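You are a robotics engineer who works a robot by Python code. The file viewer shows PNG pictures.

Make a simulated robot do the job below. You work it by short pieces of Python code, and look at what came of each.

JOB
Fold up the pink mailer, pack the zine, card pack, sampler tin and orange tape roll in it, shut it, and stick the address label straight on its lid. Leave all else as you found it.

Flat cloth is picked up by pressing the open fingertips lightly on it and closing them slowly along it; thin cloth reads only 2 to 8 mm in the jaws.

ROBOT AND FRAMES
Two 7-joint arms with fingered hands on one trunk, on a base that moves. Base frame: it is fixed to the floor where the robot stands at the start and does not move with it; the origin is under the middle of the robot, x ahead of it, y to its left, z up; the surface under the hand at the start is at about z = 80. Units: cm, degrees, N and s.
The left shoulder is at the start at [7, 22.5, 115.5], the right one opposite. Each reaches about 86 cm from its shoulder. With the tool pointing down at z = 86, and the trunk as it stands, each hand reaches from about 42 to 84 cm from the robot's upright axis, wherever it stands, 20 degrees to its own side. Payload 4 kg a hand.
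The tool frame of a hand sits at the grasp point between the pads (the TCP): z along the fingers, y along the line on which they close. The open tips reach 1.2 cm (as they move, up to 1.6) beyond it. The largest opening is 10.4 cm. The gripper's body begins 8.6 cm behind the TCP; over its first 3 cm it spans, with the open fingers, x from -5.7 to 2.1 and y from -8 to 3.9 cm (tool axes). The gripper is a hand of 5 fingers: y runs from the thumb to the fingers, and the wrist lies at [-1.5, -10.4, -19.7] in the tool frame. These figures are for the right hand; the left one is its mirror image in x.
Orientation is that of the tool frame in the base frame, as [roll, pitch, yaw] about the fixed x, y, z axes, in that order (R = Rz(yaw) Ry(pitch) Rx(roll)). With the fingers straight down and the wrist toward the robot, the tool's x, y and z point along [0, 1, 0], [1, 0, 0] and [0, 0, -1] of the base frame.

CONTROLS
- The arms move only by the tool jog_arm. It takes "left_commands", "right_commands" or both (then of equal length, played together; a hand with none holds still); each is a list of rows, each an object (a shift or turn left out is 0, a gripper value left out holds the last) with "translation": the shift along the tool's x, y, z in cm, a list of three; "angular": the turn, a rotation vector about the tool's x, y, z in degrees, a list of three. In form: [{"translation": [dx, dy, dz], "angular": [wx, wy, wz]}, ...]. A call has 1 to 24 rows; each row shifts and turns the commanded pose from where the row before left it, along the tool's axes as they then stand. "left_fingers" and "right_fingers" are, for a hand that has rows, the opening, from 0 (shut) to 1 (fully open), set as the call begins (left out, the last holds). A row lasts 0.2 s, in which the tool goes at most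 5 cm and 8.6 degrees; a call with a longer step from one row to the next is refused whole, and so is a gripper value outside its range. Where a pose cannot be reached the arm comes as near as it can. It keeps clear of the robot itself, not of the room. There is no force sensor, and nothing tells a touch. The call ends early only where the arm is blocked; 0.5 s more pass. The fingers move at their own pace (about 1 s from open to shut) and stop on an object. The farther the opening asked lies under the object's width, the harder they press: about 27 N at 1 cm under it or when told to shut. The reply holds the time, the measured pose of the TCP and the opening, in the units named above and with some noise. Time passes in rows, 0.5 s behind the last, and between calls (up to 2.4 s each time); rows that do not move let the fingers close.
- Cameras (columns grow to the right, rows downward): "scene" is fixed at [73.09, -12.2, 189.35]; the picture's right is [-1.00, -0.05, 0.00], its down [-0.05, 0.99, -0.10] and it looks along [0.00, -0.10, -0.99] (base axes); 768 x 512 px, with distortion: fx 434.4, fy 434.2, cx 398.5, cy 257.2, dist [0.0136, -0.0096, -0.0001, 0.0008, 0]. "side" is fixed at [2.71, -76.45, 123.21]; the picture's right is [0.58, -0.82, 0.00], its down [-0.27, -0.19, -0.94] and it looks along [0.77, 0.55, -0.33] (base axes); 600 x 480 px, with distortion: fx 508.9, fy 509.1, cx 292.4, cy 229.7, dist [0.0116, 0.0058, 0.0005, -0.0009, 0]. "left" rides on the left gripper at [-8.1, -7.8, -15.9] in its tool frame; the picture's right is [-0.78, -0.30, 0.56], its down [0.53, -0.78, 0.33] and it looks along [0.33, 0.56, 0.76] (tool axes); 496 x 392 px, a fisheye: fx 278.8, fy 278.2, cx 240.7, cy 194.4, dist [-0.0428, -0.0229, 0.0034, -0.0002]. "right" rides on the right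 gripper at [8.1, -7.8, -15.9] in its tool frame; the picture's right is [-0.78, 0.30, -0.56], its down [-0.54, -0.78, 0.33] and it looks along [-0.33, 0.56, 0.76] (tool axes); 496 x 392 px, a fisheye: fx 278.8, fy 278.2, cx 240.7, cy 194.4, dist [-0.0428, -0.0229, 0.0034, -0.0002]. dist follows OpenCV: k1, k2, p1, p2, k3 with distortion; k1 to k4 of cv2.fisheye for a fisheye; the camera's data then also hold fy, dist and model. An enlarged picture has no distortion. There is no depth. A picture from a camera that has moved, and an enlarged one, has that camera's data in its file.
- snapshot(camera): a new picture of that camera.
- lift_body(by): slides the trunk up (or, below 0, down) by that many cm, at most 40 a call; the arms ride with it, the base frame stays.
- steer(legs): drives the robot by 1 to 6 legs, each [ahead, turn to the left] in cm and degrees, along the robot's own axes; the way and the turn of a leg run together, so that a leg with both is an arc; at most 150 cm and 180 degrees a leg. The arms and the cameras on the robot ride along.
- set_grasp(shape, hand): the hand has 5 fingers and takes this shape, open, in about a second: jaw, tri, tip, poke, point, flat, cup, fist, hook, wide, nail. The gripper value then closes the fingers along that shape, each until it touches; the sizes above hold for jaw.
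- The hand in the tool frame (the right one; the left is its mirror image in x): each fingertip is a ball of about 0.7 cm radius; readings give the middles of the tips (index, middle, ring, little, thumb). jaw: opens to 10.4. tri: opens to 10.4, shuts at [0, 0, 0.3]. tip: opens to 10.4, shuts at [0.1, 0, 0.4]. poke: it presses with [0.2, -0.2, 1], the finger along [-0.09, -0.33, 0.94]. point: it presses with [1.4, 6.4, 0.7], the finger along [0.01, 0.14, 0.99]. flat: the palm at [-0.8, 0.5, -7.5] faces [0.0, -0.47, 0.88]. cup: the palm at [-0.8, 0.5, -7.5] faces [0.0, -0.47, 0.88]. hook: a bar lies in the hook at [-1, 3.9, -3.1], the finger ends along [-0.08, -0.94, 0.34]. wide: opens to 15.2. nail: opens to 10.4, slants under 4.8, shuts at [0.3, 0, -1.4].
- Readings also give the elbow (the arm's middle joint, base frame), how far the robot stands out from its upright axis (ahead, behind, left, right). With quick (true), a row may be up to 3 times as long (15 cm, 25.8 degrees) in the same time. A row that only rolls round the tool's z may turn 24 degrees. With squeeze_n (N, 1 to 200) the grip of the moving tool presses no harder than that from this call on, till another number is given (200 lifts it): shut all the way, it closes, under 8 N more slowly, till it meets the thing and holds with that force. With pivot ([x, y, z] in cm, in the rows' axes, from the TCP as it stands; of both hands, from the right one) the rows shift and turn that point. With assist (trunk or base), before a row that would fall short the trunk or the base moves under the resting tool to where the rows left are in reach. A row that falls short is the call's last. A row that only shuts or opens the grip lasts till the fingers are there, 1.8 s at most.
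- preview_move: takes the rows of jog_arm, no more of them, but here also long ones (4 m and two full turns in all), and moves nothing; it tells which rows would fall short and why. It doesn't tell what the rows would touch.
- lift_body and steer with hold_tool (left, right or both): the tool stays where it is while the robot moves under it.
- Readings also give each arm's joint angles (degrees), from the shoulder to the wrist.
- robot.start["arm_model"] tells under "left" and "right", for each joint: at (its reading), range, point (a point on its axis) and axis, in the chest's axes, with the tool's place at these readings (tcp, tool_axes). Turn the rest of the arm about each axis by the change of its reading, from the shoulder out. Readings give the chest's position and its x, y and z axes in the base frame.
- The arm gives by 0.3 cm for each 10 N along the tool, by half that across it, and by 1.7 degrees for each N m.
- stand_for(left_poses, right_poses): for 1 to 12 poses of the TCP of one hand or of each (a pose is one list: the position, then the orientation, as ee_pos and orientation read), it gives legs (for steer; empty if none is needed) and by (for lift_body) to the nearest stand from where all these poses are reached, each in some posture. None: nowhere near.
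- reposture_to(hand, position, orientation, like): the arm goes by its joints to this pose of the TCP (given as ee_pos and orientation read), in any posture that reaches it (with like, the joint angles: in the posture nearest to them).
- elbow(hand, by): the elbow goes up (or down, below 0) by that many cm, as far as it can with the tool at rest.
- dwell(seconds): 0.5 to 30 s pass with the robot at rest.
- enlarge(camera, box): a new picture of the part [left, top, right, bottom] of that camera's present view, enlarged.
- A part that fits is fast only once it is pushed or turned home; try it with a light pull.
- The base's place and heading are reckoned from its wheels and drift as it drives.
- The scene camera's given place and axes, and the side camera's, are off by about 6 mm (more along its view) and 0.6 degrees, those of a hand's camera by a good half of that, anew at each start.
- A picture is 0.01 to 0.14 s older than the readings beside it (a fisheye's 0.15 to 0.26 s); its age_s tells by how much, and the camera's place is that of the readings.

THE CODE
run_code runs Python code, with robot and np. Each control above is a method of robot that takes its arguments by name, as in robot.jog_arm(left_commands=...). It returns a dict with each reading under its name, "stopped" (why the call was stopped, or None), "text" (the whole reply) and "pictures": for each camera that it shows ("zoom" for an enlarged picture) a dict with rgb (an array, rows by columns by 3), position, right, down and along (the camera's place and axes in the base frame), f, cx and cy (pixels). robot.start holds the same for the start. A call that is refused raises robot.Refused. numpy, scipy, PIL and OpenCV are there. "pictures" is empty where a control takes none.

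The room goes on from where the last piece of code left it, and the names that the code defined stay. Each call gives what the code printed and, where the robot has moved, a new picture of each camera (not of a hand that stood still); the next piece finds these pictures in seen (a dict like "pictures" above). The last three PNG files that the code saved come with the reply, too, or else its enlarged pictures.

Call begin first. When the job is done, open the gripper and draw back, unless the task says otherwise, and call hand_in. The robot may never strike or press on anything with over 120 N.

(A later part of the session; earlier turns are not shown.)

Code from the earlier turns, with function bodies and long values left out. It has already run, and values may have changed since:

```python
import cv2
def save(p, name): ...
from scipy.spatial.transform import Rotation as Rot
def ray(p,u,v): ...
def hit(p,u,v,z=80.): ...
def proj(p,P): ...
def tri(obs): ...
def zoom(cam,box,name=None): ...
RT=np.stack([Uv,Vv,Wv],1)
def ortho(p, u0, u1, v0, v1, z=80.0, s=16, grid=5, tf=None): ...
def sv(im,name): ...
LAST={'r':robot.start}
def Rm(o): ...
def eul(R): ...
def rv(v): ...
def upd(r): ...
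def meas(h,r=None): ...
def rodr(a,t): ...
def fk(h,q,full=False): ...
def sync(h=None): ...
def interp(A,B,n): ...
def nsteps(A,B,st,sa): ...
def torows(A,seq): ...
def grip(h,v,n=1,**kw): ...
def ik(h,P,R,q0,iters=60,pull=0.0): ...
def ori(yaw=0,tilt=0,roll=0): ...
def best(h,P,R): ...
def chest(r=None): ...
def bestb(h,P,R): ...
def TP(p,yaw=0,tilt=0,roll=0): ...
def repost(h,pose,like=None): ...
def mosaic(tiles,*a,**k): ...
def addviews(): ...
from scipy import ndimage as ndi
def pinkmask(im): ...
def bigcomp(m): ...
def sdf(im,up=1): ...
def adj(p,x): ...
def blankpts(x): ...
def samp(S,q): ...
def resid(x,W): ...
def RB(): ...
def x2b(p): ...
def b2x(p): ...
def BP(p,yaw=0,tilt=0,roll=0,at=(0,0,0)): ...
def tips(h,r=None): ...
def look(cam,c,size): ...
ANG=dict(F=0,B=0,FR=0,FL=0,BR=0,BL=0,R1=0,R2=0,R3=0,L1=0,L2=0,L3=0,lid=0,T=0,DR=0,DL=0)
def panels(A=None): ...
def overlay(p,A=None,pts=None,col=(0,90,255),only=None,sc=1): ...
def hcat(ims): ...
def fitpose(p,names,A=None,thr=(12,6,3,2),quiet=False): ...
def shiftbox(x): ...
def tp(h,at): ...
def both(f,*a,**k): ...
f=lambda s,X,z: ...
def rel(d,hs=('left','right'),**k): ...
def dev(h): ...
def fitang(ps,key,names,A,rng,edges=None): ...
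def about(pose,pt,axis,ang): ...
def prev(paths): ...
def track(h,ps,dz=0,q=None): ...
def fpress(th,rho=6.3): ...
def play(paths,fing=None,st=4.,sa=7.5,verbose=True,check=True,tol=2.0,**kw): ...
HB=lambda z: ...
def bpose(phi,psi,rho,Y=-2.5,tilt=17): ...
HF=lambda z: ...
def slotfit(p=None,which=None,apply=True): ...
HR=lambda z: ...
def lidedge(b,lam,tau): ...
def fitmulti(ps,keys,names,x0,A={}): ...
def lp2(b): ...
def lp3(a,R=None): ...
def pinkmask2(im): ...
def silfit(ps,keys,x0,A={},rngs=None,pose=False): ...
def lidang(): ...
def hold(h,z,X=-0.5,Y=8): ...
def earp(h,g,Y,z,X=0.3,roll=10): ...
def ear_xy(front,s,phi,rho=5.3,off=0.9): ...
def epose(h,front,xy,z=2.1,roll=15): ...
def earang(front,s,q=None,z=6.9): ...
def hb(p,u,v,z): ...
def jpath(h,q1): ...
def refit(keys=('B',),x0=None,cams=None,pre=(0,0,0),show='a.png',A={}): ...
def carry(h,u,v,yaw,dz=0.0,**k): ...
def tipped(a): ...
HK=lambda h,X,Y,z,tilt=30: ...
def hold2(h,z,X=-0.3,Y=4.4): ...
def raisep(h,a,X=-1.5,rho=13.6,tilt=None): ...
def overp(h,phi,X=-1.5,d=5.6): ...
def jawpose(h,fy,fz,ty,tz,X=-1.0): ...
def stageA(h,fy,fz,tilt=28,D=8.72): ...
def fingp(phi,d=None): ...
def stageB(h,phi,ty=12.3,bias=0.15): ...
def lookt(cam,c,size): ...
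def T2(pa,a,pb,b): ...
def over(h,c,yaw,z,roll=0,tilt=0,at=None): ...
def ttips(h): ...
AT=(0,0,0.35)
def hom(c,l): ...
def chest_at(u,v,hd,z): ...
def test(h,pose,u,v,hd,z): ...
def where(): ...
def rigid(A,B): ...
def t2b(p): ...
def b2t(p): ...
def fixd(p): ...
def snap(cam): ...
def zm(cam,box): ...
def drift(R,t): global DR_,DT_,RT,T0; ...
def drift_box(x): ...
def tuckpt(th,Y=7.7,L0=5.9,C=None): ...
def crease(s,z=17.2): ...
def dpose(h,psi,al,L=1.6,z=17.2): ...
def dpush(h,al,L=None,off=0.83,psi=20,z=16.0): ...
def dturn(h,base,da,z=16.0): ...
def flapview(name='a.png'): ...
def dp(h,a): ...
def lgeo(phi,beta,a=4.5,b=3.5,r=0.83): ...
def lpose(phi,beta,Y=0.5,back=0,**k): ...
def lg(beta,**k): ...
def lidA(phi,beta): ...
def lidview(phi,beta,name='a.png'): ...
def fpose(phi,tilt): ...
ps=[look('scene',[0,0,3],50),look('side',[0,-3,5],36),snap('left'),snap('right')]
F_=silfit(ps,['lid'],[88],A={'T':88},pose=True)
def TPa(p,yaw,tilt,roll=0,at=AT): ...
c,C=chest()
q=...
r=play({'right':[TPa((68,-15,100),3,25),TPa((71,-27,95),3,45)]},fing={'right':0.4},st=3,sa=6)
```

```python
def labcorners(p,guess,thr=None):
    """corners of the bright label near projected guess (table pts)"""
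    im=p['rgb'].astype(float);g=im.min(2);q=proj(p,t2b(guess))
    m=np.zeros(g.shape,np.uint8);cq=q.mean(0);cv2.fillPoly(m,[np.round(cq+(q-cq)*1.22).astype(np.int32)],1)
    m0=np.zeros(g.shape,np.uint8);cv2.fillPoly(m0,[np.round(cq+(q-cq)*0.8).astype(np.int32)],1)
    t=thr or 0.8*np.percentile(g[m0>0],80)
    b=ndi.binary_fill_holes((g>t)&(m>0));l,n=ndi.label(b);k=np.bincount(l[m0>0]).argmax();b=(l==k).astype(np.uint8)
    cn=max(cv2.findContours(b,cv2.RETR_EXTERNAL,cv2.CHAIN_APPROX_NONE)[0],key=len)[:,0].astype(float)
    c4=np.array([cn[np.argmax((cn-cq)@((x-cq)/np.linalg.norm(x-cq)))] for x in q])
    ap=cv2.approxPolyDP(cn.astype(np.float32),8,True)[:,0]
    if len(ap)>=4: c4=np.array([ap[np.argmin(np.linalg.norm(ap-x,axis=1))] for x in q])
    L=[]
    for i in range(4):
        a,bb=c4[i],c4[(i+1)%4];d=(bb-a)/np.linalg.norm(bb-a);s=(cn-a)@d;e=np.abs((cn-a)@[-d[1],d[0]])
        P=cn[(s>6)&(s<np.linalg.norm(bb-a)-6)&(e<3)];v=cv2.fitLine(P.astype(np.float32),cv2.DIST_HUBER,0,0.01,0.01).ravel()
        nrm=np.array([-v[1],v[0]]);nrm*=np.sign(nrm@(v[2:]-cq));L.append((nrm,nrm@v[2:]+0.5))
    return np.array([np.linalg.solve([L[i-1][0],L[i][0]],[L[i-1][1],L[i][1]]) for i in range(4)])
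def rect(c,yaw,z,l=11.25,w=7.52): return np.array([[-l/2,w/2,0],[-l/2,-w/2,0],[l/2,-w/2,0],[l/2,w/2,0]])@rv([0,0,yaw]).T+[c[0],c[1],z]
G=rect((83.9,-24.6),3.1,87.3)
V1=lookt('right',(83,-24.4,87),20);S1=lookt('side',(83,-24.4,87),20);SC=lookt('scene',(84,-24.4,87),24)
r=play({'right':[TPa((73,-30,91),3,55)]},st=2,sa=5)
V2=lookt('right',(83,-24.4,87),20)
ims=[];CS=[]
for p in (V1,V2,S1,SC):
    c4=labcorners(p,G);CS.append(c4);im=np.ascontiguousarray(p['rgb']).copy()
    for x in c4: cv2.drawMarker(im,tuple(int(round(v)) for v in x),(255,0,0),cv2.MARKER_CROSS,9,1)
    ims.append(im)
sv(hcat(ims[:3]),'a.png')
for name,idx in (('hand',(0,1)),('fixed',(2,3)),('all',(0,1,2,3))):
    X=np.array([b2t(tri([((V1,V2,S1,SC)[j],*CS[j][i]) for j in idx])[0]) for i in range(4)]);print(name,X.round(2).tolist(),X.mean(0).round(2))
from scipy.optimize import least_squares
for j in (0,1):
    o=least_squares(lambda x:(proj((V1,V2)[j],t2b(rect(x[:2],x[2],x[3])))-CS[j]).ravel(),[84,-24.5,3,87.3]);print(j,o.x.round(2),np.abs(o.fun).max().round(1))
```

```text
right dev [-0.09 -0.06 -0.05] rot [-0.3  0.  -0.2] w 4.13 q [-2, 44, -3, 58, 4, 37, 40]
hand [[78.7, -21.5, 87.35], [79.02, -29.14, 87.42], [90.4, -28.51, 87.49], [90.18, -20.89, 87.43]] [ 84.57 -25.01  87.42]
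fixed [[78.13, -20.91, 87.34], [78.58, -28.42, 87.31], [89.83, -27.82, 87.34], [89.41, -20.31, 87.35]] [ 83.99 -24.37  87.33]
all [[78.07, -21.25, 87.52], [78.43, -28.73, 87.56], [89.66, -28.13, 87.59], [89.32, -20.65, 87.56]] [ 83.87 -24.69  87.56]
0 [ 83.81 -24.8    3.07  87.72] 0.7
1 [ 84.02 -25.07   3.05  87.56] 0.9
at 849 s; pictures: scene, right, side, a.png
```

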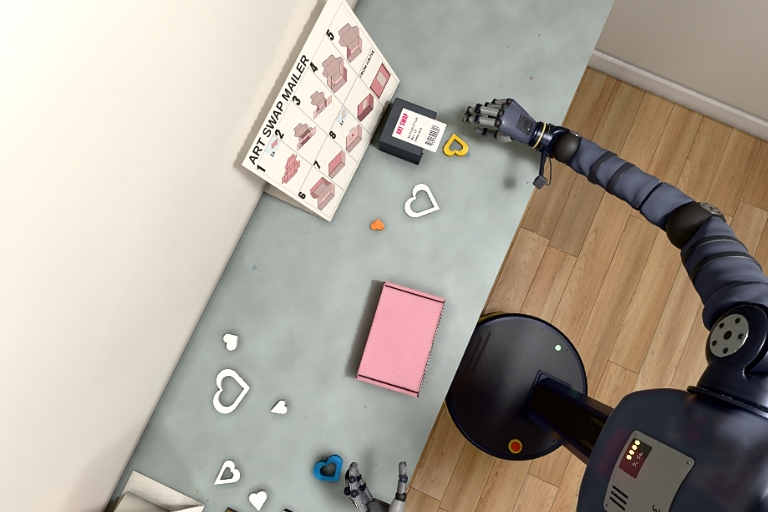

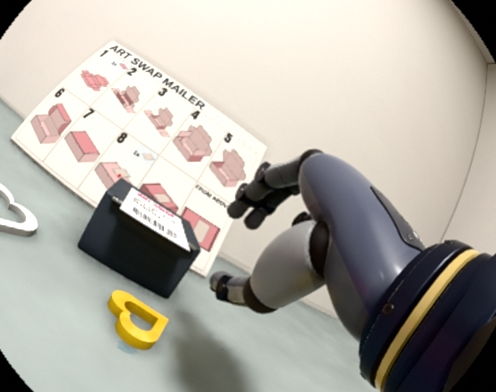

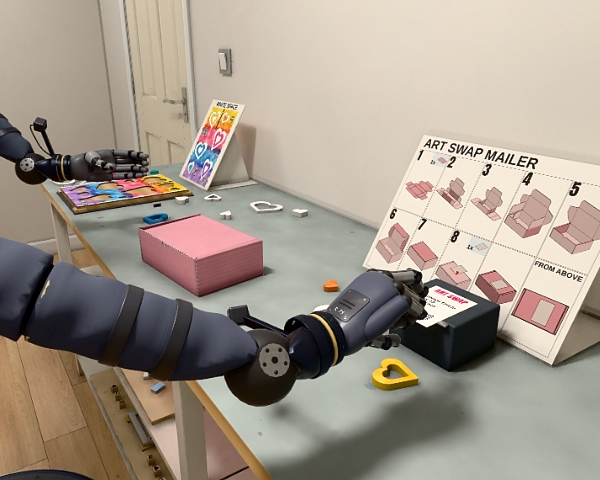

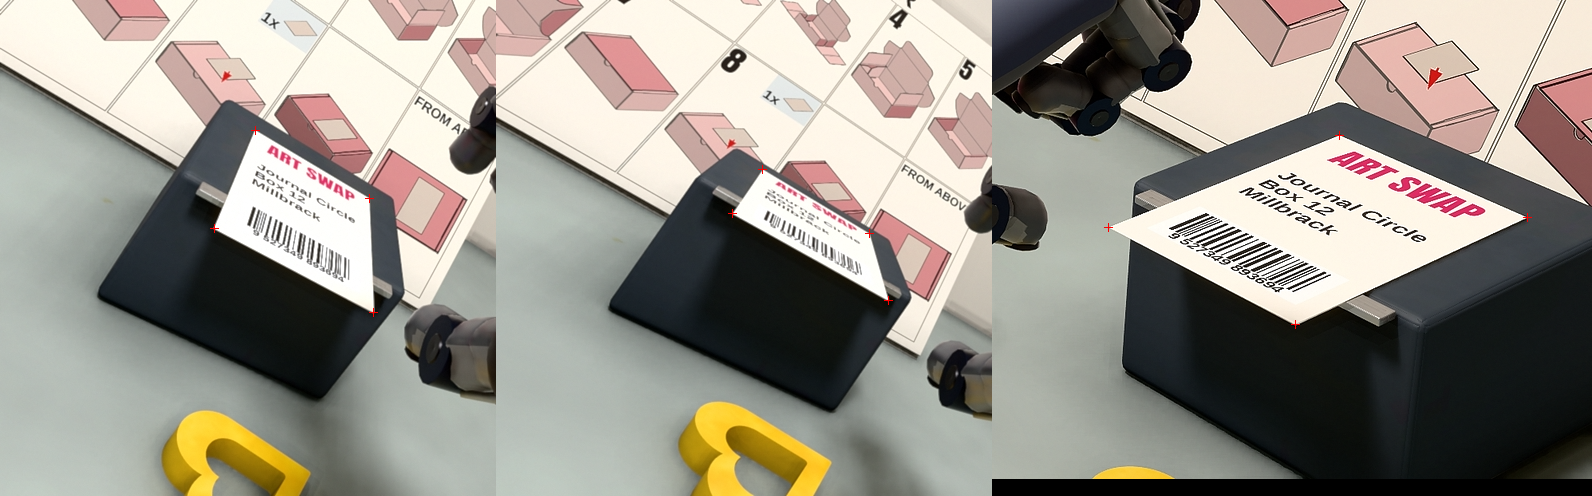

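```python
LD=np.array([np.cos(np.radians(3.05)),np.sin(np.radians(3.05)),0]);LE=np.array([78.4,-25.2,87.6])
r=play({'right':[TPa(LE-2.5*LD+[0,0,0.5],3.05,64)]},fing={'right':0.3},st=2,sa=4)
r=play({'right':[TPa(LE+0.95*LD,3.05,66)]},st=1,sa=4)
print(ttips('right').round(2), b2t(r['right_elbow']))
a=lookt('right',(81,-25,87.5),14);b=lookt('side',(78,-25,86),22);c_=lookt('scene',(81,-25,87),22)
sv(hcat([overlay(q,pts=tips('right')[[0,1,4]],only=[]) for q in (a,b,c_)]),'a.png')
```

```text
right dev [0.01 0.18 0.02] rot [-0.4  0.2 -0.2] w 3.05 q [9, 33, -4, 44, 2, 51, 32]
right dev [0.09 0.17 0.13] rot [-0.2  0.2 -0.1] w 3.05 q [22, 29, -8, 24, -1, 60, 31]
[[ 80.3  -23.98   9.85]
 [ 80.44 -25.79   9.8 ]
 [ 73.81 -27.74   9.58]
 [ 73.34 -29.01   9.76]
 [ 78.47 -25.04   5.67]] [ 37.61 -14.49 106.72]
at 851 s; pictures: scene, right, side, a.png
```

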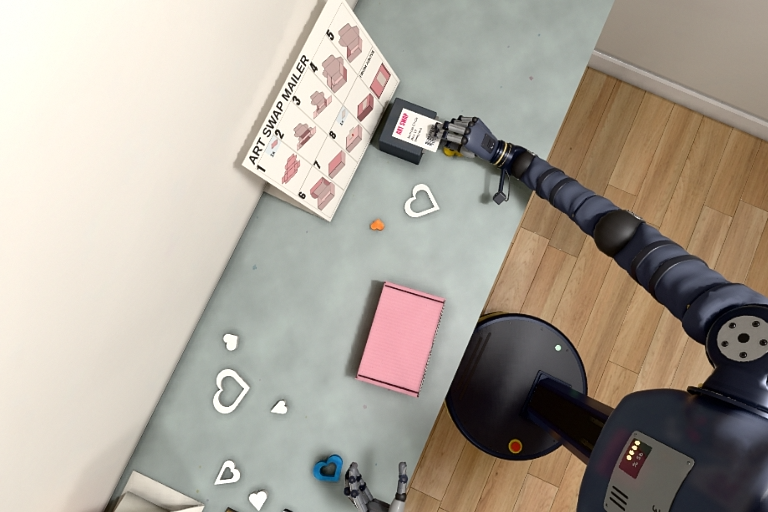

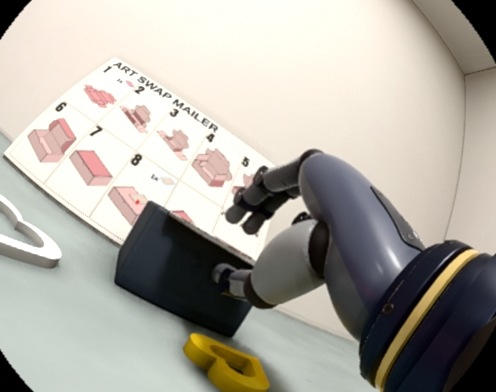

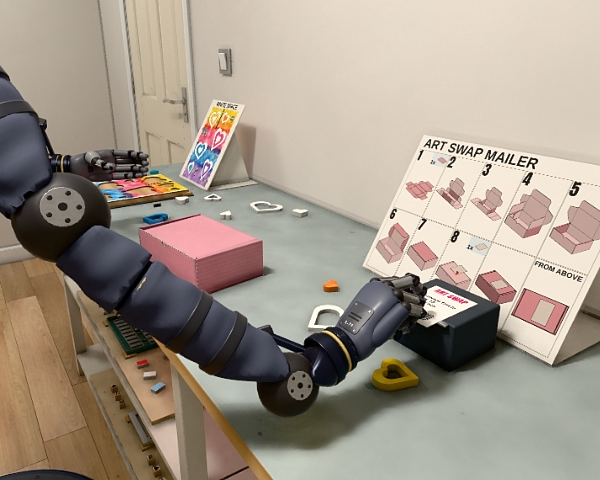

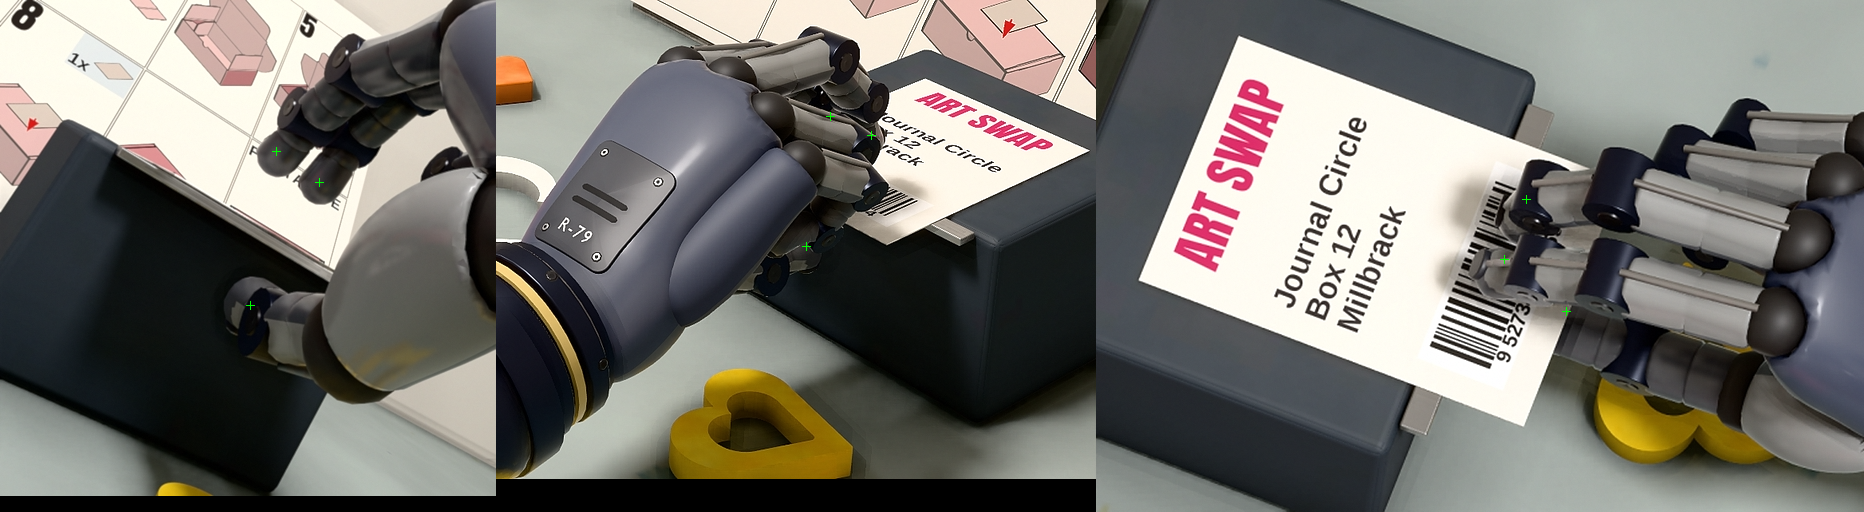

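```python
r=play({'right':[TPa(LE+1.2*LD+[0,-0.12,-0.05],3.05,66)]},st=1,sa=4)
r=grip('right',0.0,10,squeeze_n=8); print(r['right_width'],r['right_fingertips'],ttips('right').round(2))
a=lookt('right',(81,-25,87.5),14);b=lookt('side',(80,-25,86),22);c_=lookt('scene',(82,-25,87),22)
sv(hcat([overlay(q,pts=tips('right')[[0,1,4]],only=[]) for q in (a,b,c_)]),'a.png')
```

```text
right dev [0.03 0.06 0.05] rot [-0.2  0.3 -0.1] w 3.05 q [24, 29, -8, 21, -1, 62, 32]
0.04 [[0.85, 0.31, 0.52], [-0.87, 0.53, 0.25], [-2.42, -0.4, -6.62], [-3.7, -0.58, -6.94], [-0.01, -0.74, 0.32]] [[ 79.72 -24.3    7.95]
 [ 79.65 -26.03   8.26]
 [ 73.09 -27.92  10.23]
 [ 72.79 -29.21  10.2 ]
 [ 79.15 -25.19   7.07]]
at 856 s; pictures: scene, right, side, a.png
```

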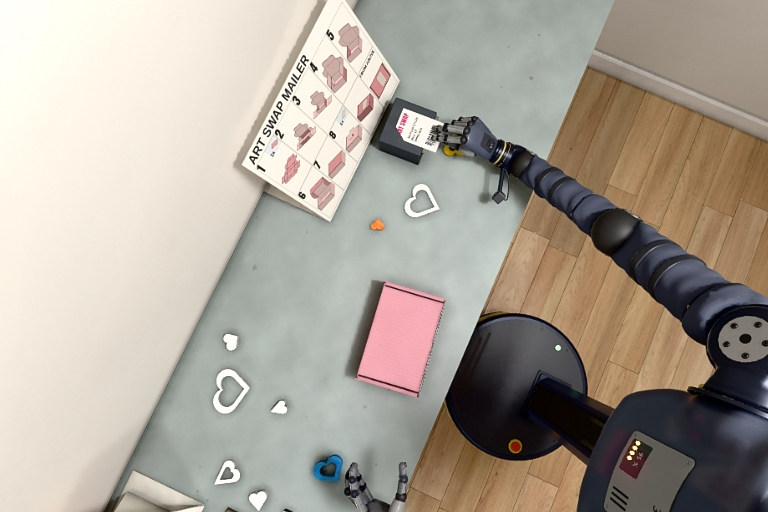

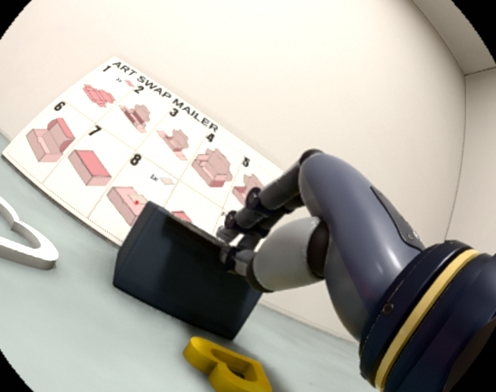

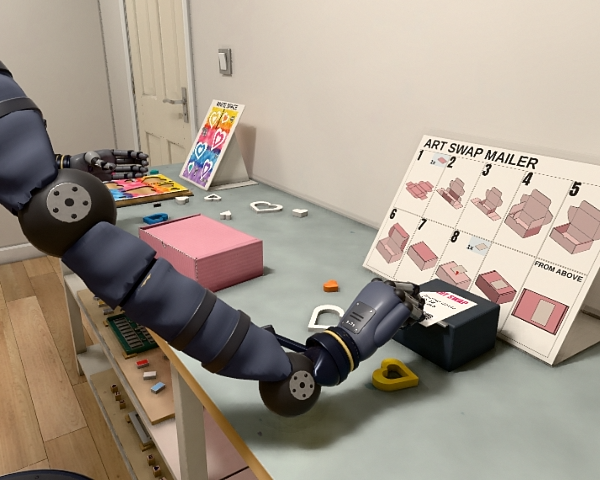

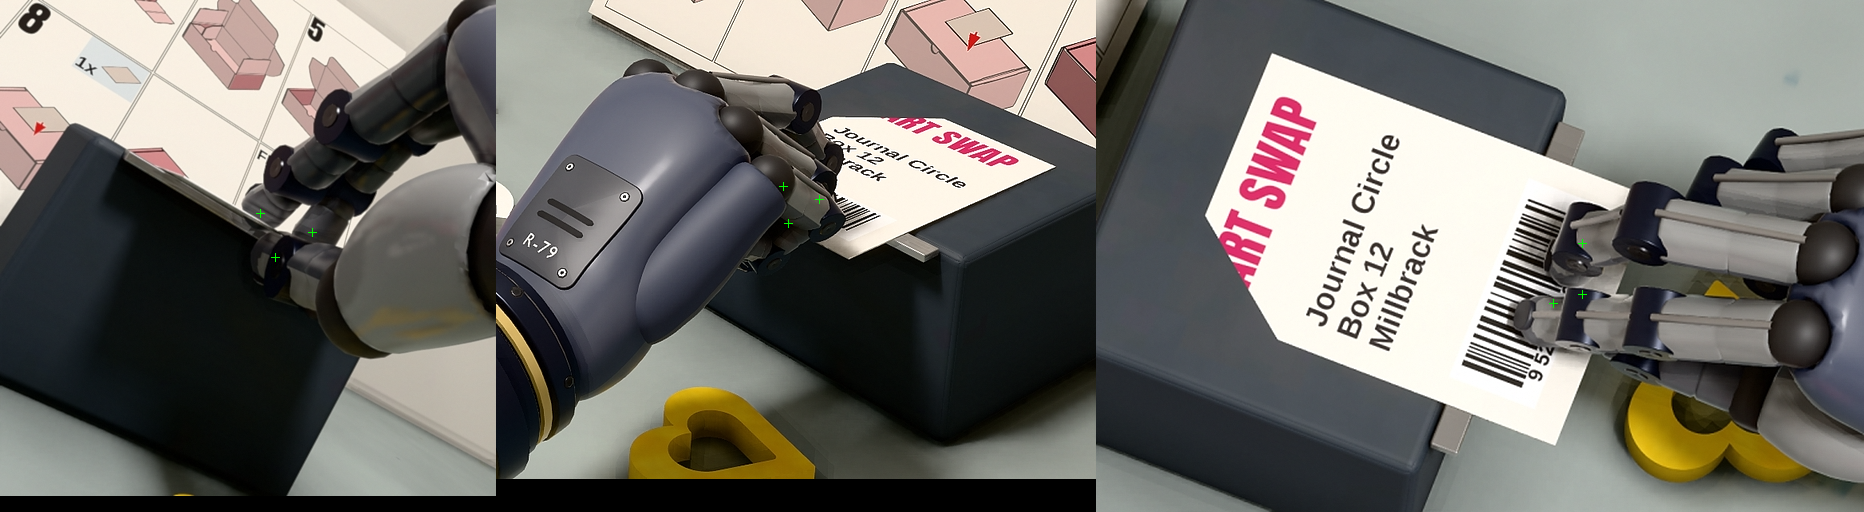

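```python
P0=LE+1.2*LD+[0,-0.12,-0.05]
r=play({'right':[TPa(P0-LD*b+[0,0,h],3.05,t) for b,h,t in ((0.1,0.6,67.5),(0.3,1.3,69.5),(0.6,2.1,72),(1.0,3,74.5),(1.5,4,77),(2.2,5.2,80),(3,6.5,82))]},st=1,sa=3)
print(r['right_width'],r['right_fingertips'])
a=lookt('right',(81,-25,93),22);b=lookt('side',(80,-25,91),28);c_=lookt('scene',(81,-25,93),26)
sv(hcat([overlay(q,pts=tips('right')[[0,1,4]],only=[]) for q in (a,b,c_)]),'a.png')
```

```text
right dev [-0.07  0.16  0.15] rot [ 0.   0.3 -0.1] w 0.04 q [16, 30, -2, 32, 4, 71, 29]
0.04 [[0.92, 0.31, 0.4], [-0.92, 0.65, 0.3], [-2.42, -0.4, -6.62], [-3.7, -0.58, -6.94], [-0.06, -0.74, 0.14]]
at 858 s; pictures: scene, right, side, a.png
```

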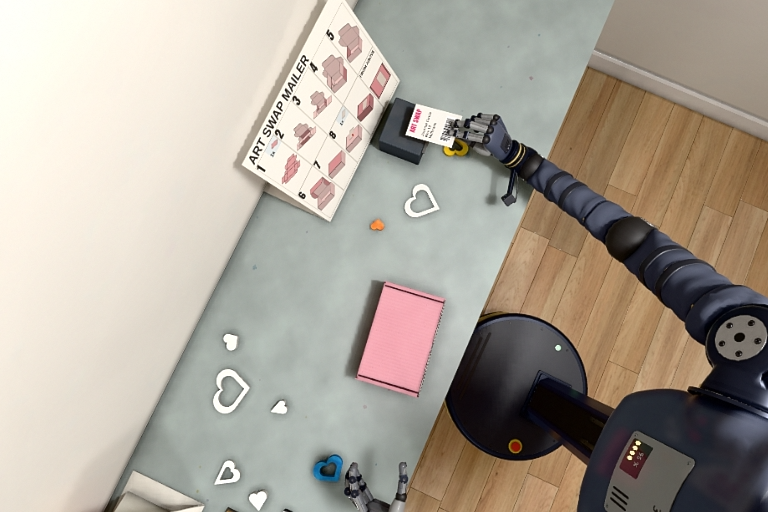

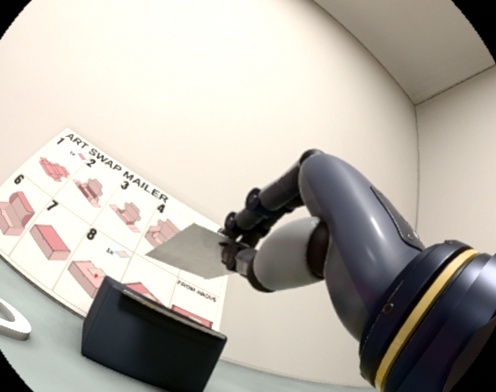

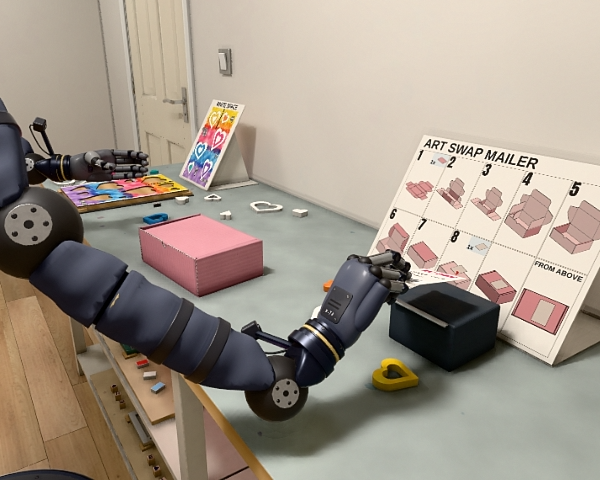

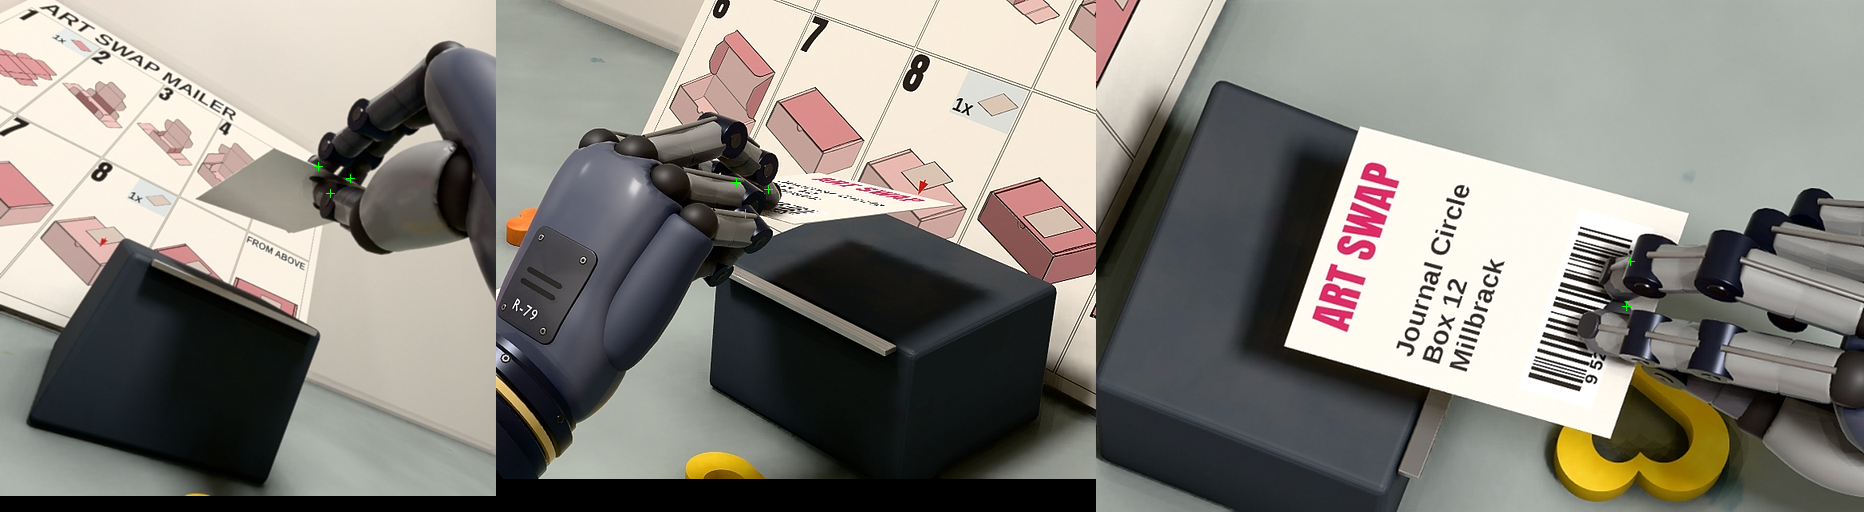

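```python
PP=[TPa((72,-22,99),3,75),TPa((66,-5,99),6,66),BP((-4.8,-2,17),0,62,0,AT)]
prev({'right':PP+[BP((-4.8,-2,12),0,62,0,AT)]})
prev({'right':PP+[BP((-4.8,-2,12),0,62,-14,AT)]})
prev({'right':PP+[BP((-4.8,-2,12),0,72,14,AT)]})
c,C=chest();q=np.array(LAST['r']['right_joint angles'])
for P in PP+[BP((-4.8,-2,12),0,62,0,AT)]:
    o=ik('right',C.T@(P[0]-c),C.T@P[1],q,pull=15);q=o[0];print(q.round(0),round(o[1],2),round(o[2]),b2t(c+C@o[3][3]).round(0),b2t(c+C@o[3][5]).round(0))
```

```text
every row is in reach
right fingertips at the last pose, as now bent (base frame): [[64.1, -2.5, 92.3], [63.8, -4.2, 92.6], [57.0, -4.3, 94.9], [56.4, -5.4, 95.1], [63.3, -3.2, 91.5]]
every row is in reach
right fingertips at the last pose, as now bent (base frame): [[64.3, -2.6, 92.2], [63.6, -4.2, 92.7], [57.1, -2.5, 95.1], [56.2, -3.4, 95.4], [63.3, -3.2, 91.5]]
every row is in reach
right fingertips at the last pose, as now bent (base frame): [[63.9, -2.4, 92.4], [63.9, -4.2, 92.5], [57.0, -5.9, 93.6], [56.6, -7.1, 93.5], [63.4, -3.3, 91.4]]
[-9. 33.  7. 75. 10. 44. 26.] 0.0 56 [ 22. -16. 105.] [ 50. -25.  94.]
[-26.  20.   3. 108.   7.  22.  13.] 0.0 36 [ 13.  -9. 104.] [44. -9. 98.]
[-28.  -5. -21. 108.  15.  18. -29.] 0.0 18 [ 11.   6. 103.] [41. 15. 97.]
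[-22.   4. -28.  97.  35.  30. -41.] 0.0 27 [ 14.   1. 101.] [41. 15. 92.]
at 858 s; pictures: scene, side
```

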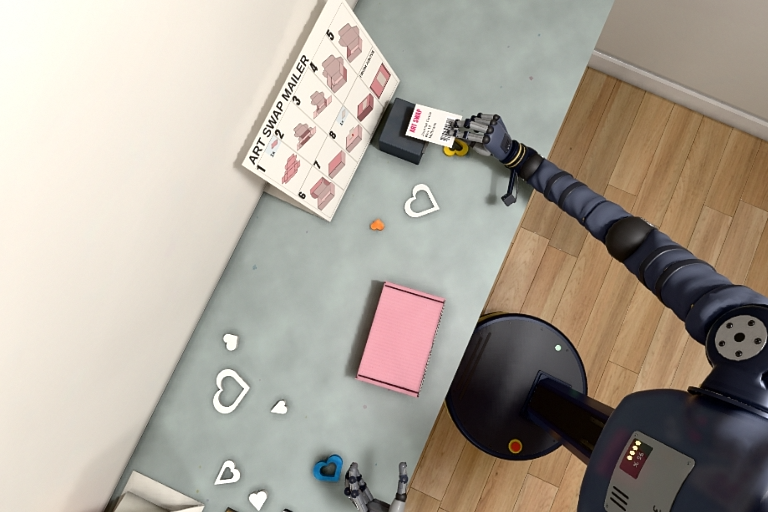

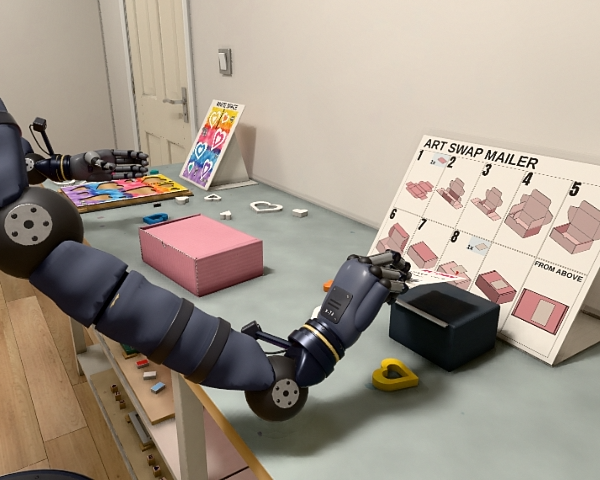

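```python
r=play({'right':PP},st=2.0,sa=3.5); print(r['right_width'],b2t(r['right_elbow']))
LV=[look('scene',[0,-2,15],30),look('side',[0,-2,14],30),look('left',[0,-2,14],26),look('right',[0,-2,15],22)]
sv(hcat([q['rgb'] for q in LV[:2]]),'a.png');sv(hcat([q['rgb'] for q in LV[2:]]),'b.png')
```

```text
right dev [0.14 0.12 0.08] rot [-0.3  0.1  0. ] w 0.04 q [-29, -7, -20, 108, 7, 18, -22]
0.04 [ 11.29   7.3  103.08]
at 864 s; pictures: scene, right, side, a.png, b.png
```

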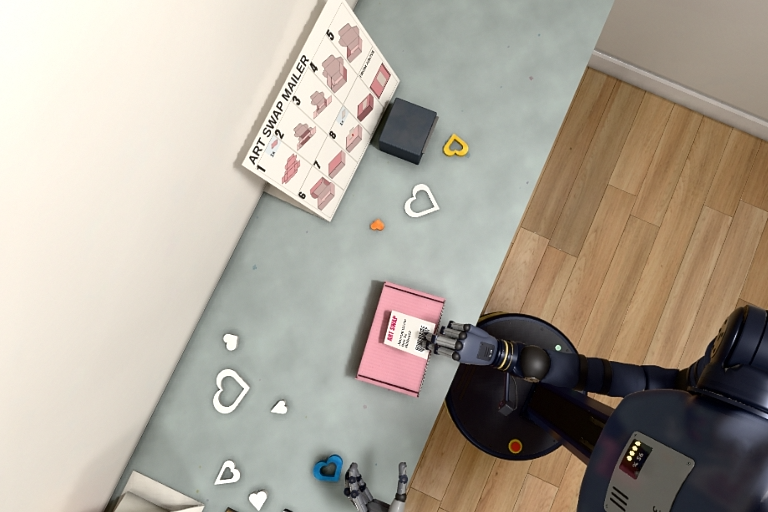

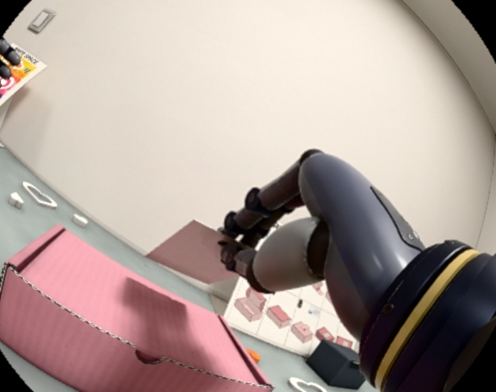

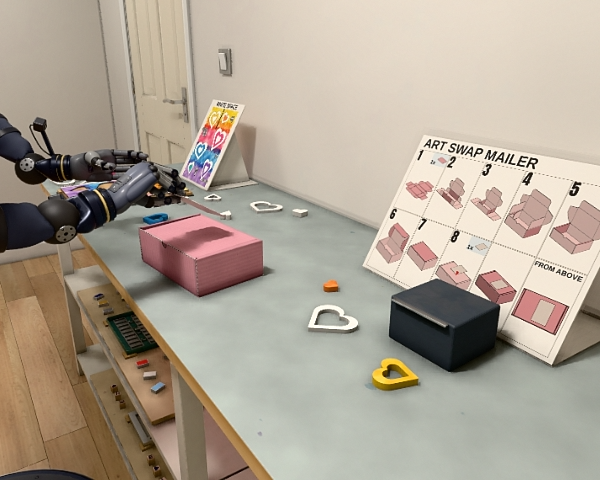

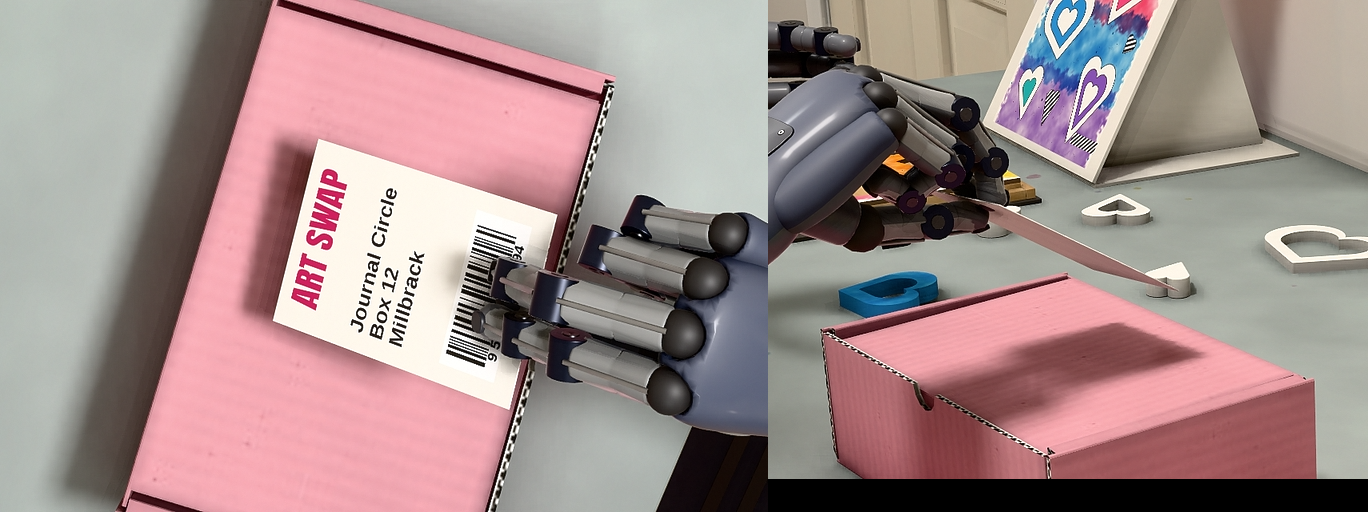

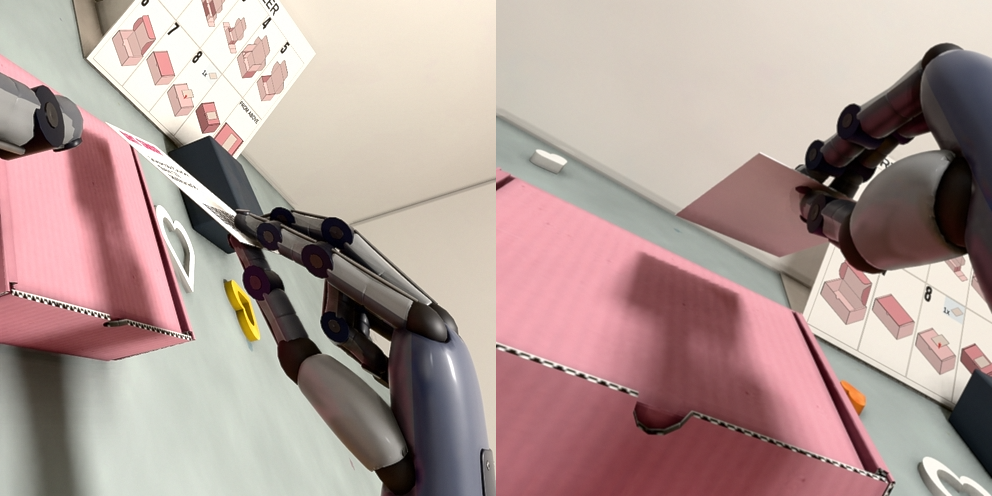

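```python
LC=np.array([[-5.625,3.76,0],[-5.625,-3.76,0],[5.625,-3.76,0],[5.625,3.76,0]])  # near-left, near-right, far-right, far-left
def labpts(x): return LC@Rot.from_euler('xyz',x[3:],degrees=True).as_matrix().T+x[:3]
def fitlab(obs,x0):
    def f(x):
        P=x2b(labpts(x));return np.concatenate([(proj(p,P[i])[0]-uv) for p,i,uv in obs])
    o=least_squares(f,x0);return o.x,o.fun.reshape(-1,2)
obs=[(LV[0],3,(273,320)),(LV[0],2,(318,139)),(LV[0],1,(557,214)),(LV[0],0,(509,409)),(LV[1],2,(403,290)),(LV[2],3,(105,123)),(LV[3],3,(180,214)),(LV[3],0,(262,152)),(LV[3],2,(287,257))]
x,res=fitlab(obs,[0,-2,15,-10,25,0]);print(x.round(2),res.round(1).tolist());print(labpts(x).round(2))
x2,res=fitlab([o for o in obs if o[0] is LV[3] or o[0] is LV[2]],x);print(x2.round(2),res.round(1).tolist())
x3,res=fitlab([o for o in obs if o[0] is LV[0] or o[0] is LV[1]],x);print(x3.round(2),res.round(1).tolist())
print(tips('right').round(2))
def drawlab(p,x):
    im=np.ascontiguousarray(p['rgb']).copy();q=proj(p,x2b(labpts(x)));cv2.polylines(im,[np.round(q*16).astype(np.int32)],True,(0,200,0),1,cv2.LINE_AA,4);return im
sv(hcat([drawlab(q,x) for q in LV[1:]]),'a.png')
```

```text
[-1.04 -1.84 14.55 -4.5  33.25 -0.54] [[0.1, 1.4], [2.3, 0.6], [1.0, 2.4], [-0.8, 2.4], [6.0, -3.1], [-3.6, -2.9], [0.8, 1.7], [5.0, 1.6], [-2.4, 3.2]]
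[[-5.87  1.96 17.39]
 [-5.62 -5.54 17.88]
 [ 3.79 -5.63 11.72]
 [ 3.54  1.87 11.22]]
[-1.54 -1.58 14.72 -5.82 31.79 -1.67] [[-1.0, 0.4], [0.4, -0.6], [0.0, 0.0], [0.2, 0.0]]
[-1.04 -1.86 14.46 -3.52 33.57  0.06] [[0.5, 2.1], [2.4, 1.1], [0.7, 0.0], [-0.6, 0.4], [5.7, 0.1]]
[[ -4.47  -0.96  17.32]
 [ -4.44  -2.84  17.58]
 [-10.99  -4.28  20.02]
 [-11.36  -5.56  20.02]
 [ -5.19  -1.94  16.52]]
at 864 s; pictures: a.png
```

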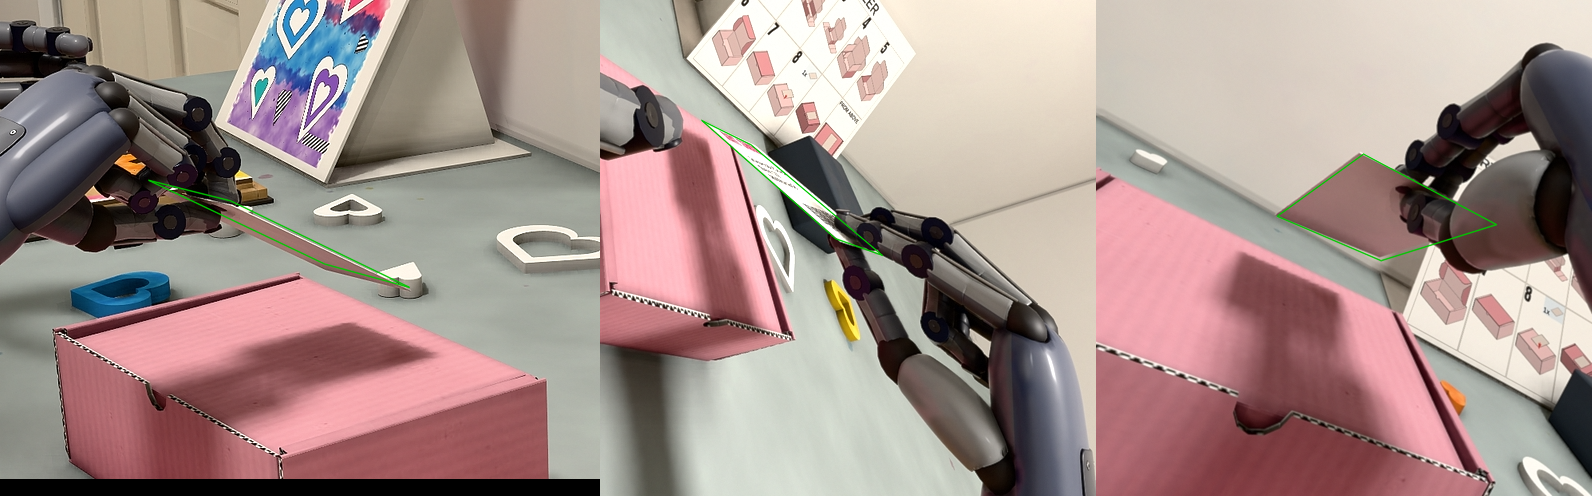

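```python
zz=look('side',[1,-2,13],14);zl=look('left',[0,-2,14],16);sv(hcat([zz['rgb'],zl['rgb']]),'b.png')
obs2=obs+[(LV[1],3,(300,261))]
x,res=fitlab(obs2,x);print(x.round(2),res.round(1).tolist());print(labpts(x).round(2))
x3,res=fitlab([o for o in obs2 if o[0] is LV[0] or o[0] is LV[1]],x);print(x3.round(2),res.round(1).tolist());print(labpts(x3).round(2))
sv(hcat([drawlab(q,x3) for q in (zz,zl,LV[3])]),'a.png')
```

```text
[-1.13 -1.78 14.62 -4.79 33.93  0.38] [[4.0, 6.1], [2.5, 4.3], [0.8, 2.1], [2.8, 3.2], [3.5, -4.1], [-3.8, -0.9], [-1.2, 1.8], [7.5, 0.1], [-3.7, 2.3], [19.5, 2.7]]
[[-6.    1.94 17.5 ]
 [-5.6  -5.55 18.02]
 [ 3.74 -5.49 11.74]
 [ 3.34  2.   11.22]]
[-1.11 -1.83 14.75 -3.24 35.77  1.31] [[5.9, 7.6], [4.2, 5.3], [-1.2, -1.9], [1.4, 0.6], [2.1, -1.9], [17.6, 1.6]]
[[-5.88  1.82 17.87]
 [-5.46 -5.68 18.21]
 [ 3.66 -5.47 11.64]
 [ 3.24  2.03 11.29]]
at 864 s; pictures: b.png, a.png
```

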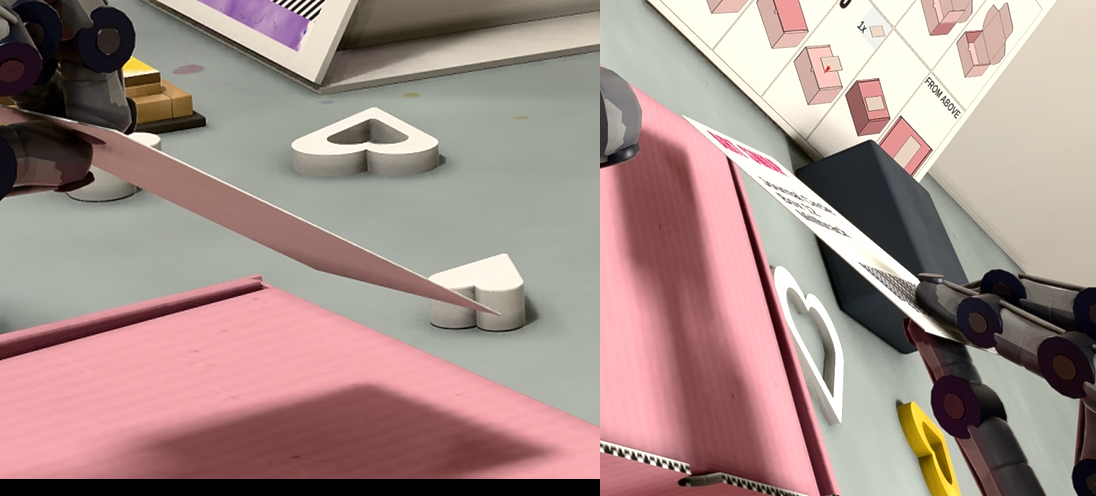

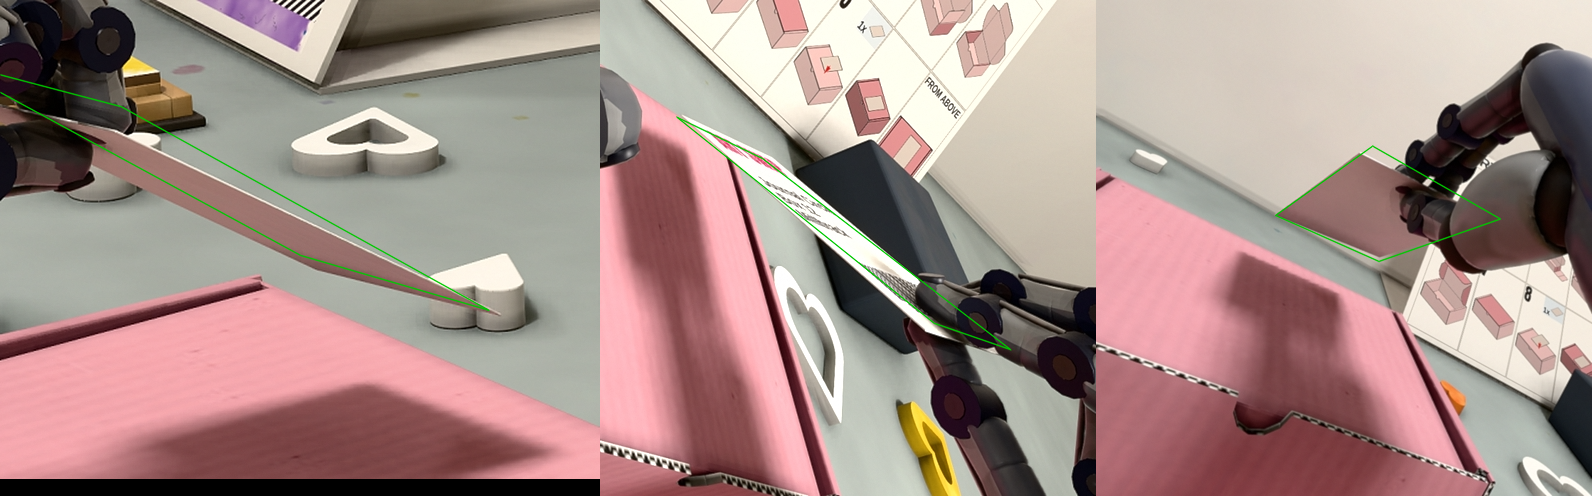

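```python
obs3=[o for o in obs if o[0] is LV[0] or o[0] is LV[3]]+[(zz,3,(318,269)),(zz,2,(503,317)),(zz,0,(98,127)),(zl,3,(82,117)),(zl,0,(330,333))]
x,res=fitlab(obs3,x);print(x.round(2),res.round(1).tolist());print(labpts(x).round(2))
x3,res=fitlab([o for o in obs3 if o[0] is LV[0] or o[0] is zz],x);print(x3.round(2),res.round(1).tolist());print(labpts(x3).round(2))
x2,res=fitlab([o for o in obs3 if o[0] is LV[3] or o[0] is zl],x);print(x2.round(2),res.round(1).tolist());print(labpts(x2).round(2))
sv(hcat([drawlab(q,x3) for q in (zz,zl,LV[3])]),'a.png')
```

```text
[-0.33 -2.42 14.01 -0.05 34.5   4.51] [[-9.2, -7.0], [-15.2, -9.5], [-17.9, -31.1], [-9.8, -28.9], [-0.6, 6.5], [18.4, 14.8], [-10.3, 11.1], [17.2, 1.5], [28.3, 21.2], [-114.5, -37.5], [-15.6, -10.7], [-16.0, -21.0]]
[[-5.25  0.96 17.19]
 [-4.65 -6.53 17.2 ]
 [ 4.59 -5.8  10.82]
 [ 3.99  1.69 10.82]]
[-0.07 -2.19 13.71  1.7  34.74  5.12] [[-17.3, -2.6], [-22.0, -4.6], [-26.3, -28.6], [-19.1, -26.9], [20.8, 5.3], [29.8, 33.1], [-105.8, -33.6]]
[[-4.95  1.15 17.01]
 [-4.41 -6.35 16.83]
 [ 4.8  -5.52 10.42]
 [ 4.26  1.97 10.6 ]]
[-1.39 -1.66 14.82 -5.68 33.18 -1.41] [[1.3, -0.5], [4.5, -4.3], [0.4, 0.1], [-1.7, -0.2], [-4.0, 1.9]]
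[[-6.21  2.2  17.59]
 [-5.98 -5.29 18.21]
 [ 3.43 -5.52 12.06]
 [ 3.21  1.97 11.43]]
at 864 s; pictures: a.png
```

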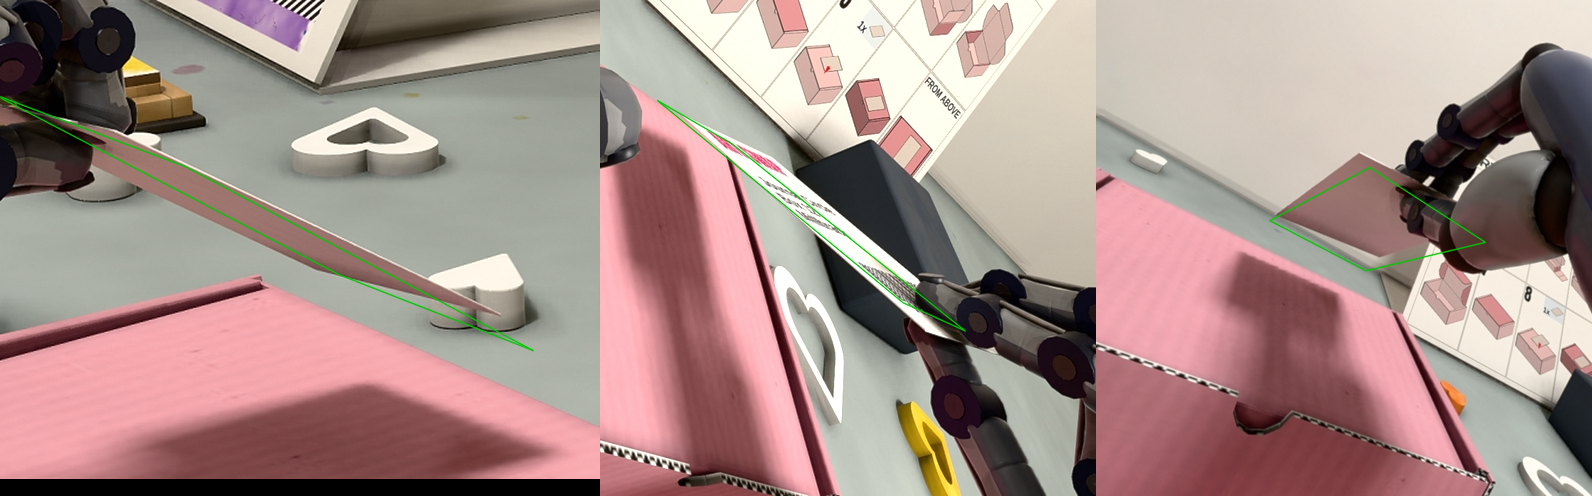

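```python
obs3=[o for o in obs if o[0] is LV[0] or o[0] is LV[3]]+[(zz,3,(318,269)),(zz,2,(503,317)),(zz,1,(98,127)),(zl,3,(82,117)),(zl,0,(330,333))]
x,res=fitlab(obs3,x2);print(x.round(2),res.round(1).tolist());print(labpts(x).round(2))
x3,res=fitlab([o for o in obs3 if o[0] is LV[0] or o[0] is zz],x);print(x3.round(2),res.round(1).tolist());print(labpts(x3).round(2))
sv(hcat([drawlab(q,x3) for q in (zz,zl,LV[3])]),'a.png')
```

```text
[-1.16 -1.95 14.49 -4.43 33.24 -1.18] [[3.0, -2.1], [7.3, -2.3], [5.3, 2.0], [1.3, 1.3], [2.6, 4.1], [5.8, 3.7], [-0.3, 6.0], [-2.6, -8.0], [-8.0, -4.3], [9.2, -1.0], [-5.6, -1.8], [-12.3, -3.5]]
[[-5.94  1.9  17.33]
 [-5.78 -5.6  17.82]
 [ 3.63 -5.8  11.65]
 [ 3.47  1.71 11.17]]
[-1.08 -1.85 14.31 -6.09 32.72 -1.83] [[0.9, -2.4], [4.2, -1.9], [2.3, 5.3], [-1.1, 3.5], [0.3, 0.2], [-5.0, -3.8], [8.5, 3.1]]
[[-5.91  2.04 17.01]
 [-5.72 -5.45 17.69]
 [ 3.74 -5.75 11.6 ]
 [ 3.55  1.74 10.93]]
at 864 s; pictures: a.png
```

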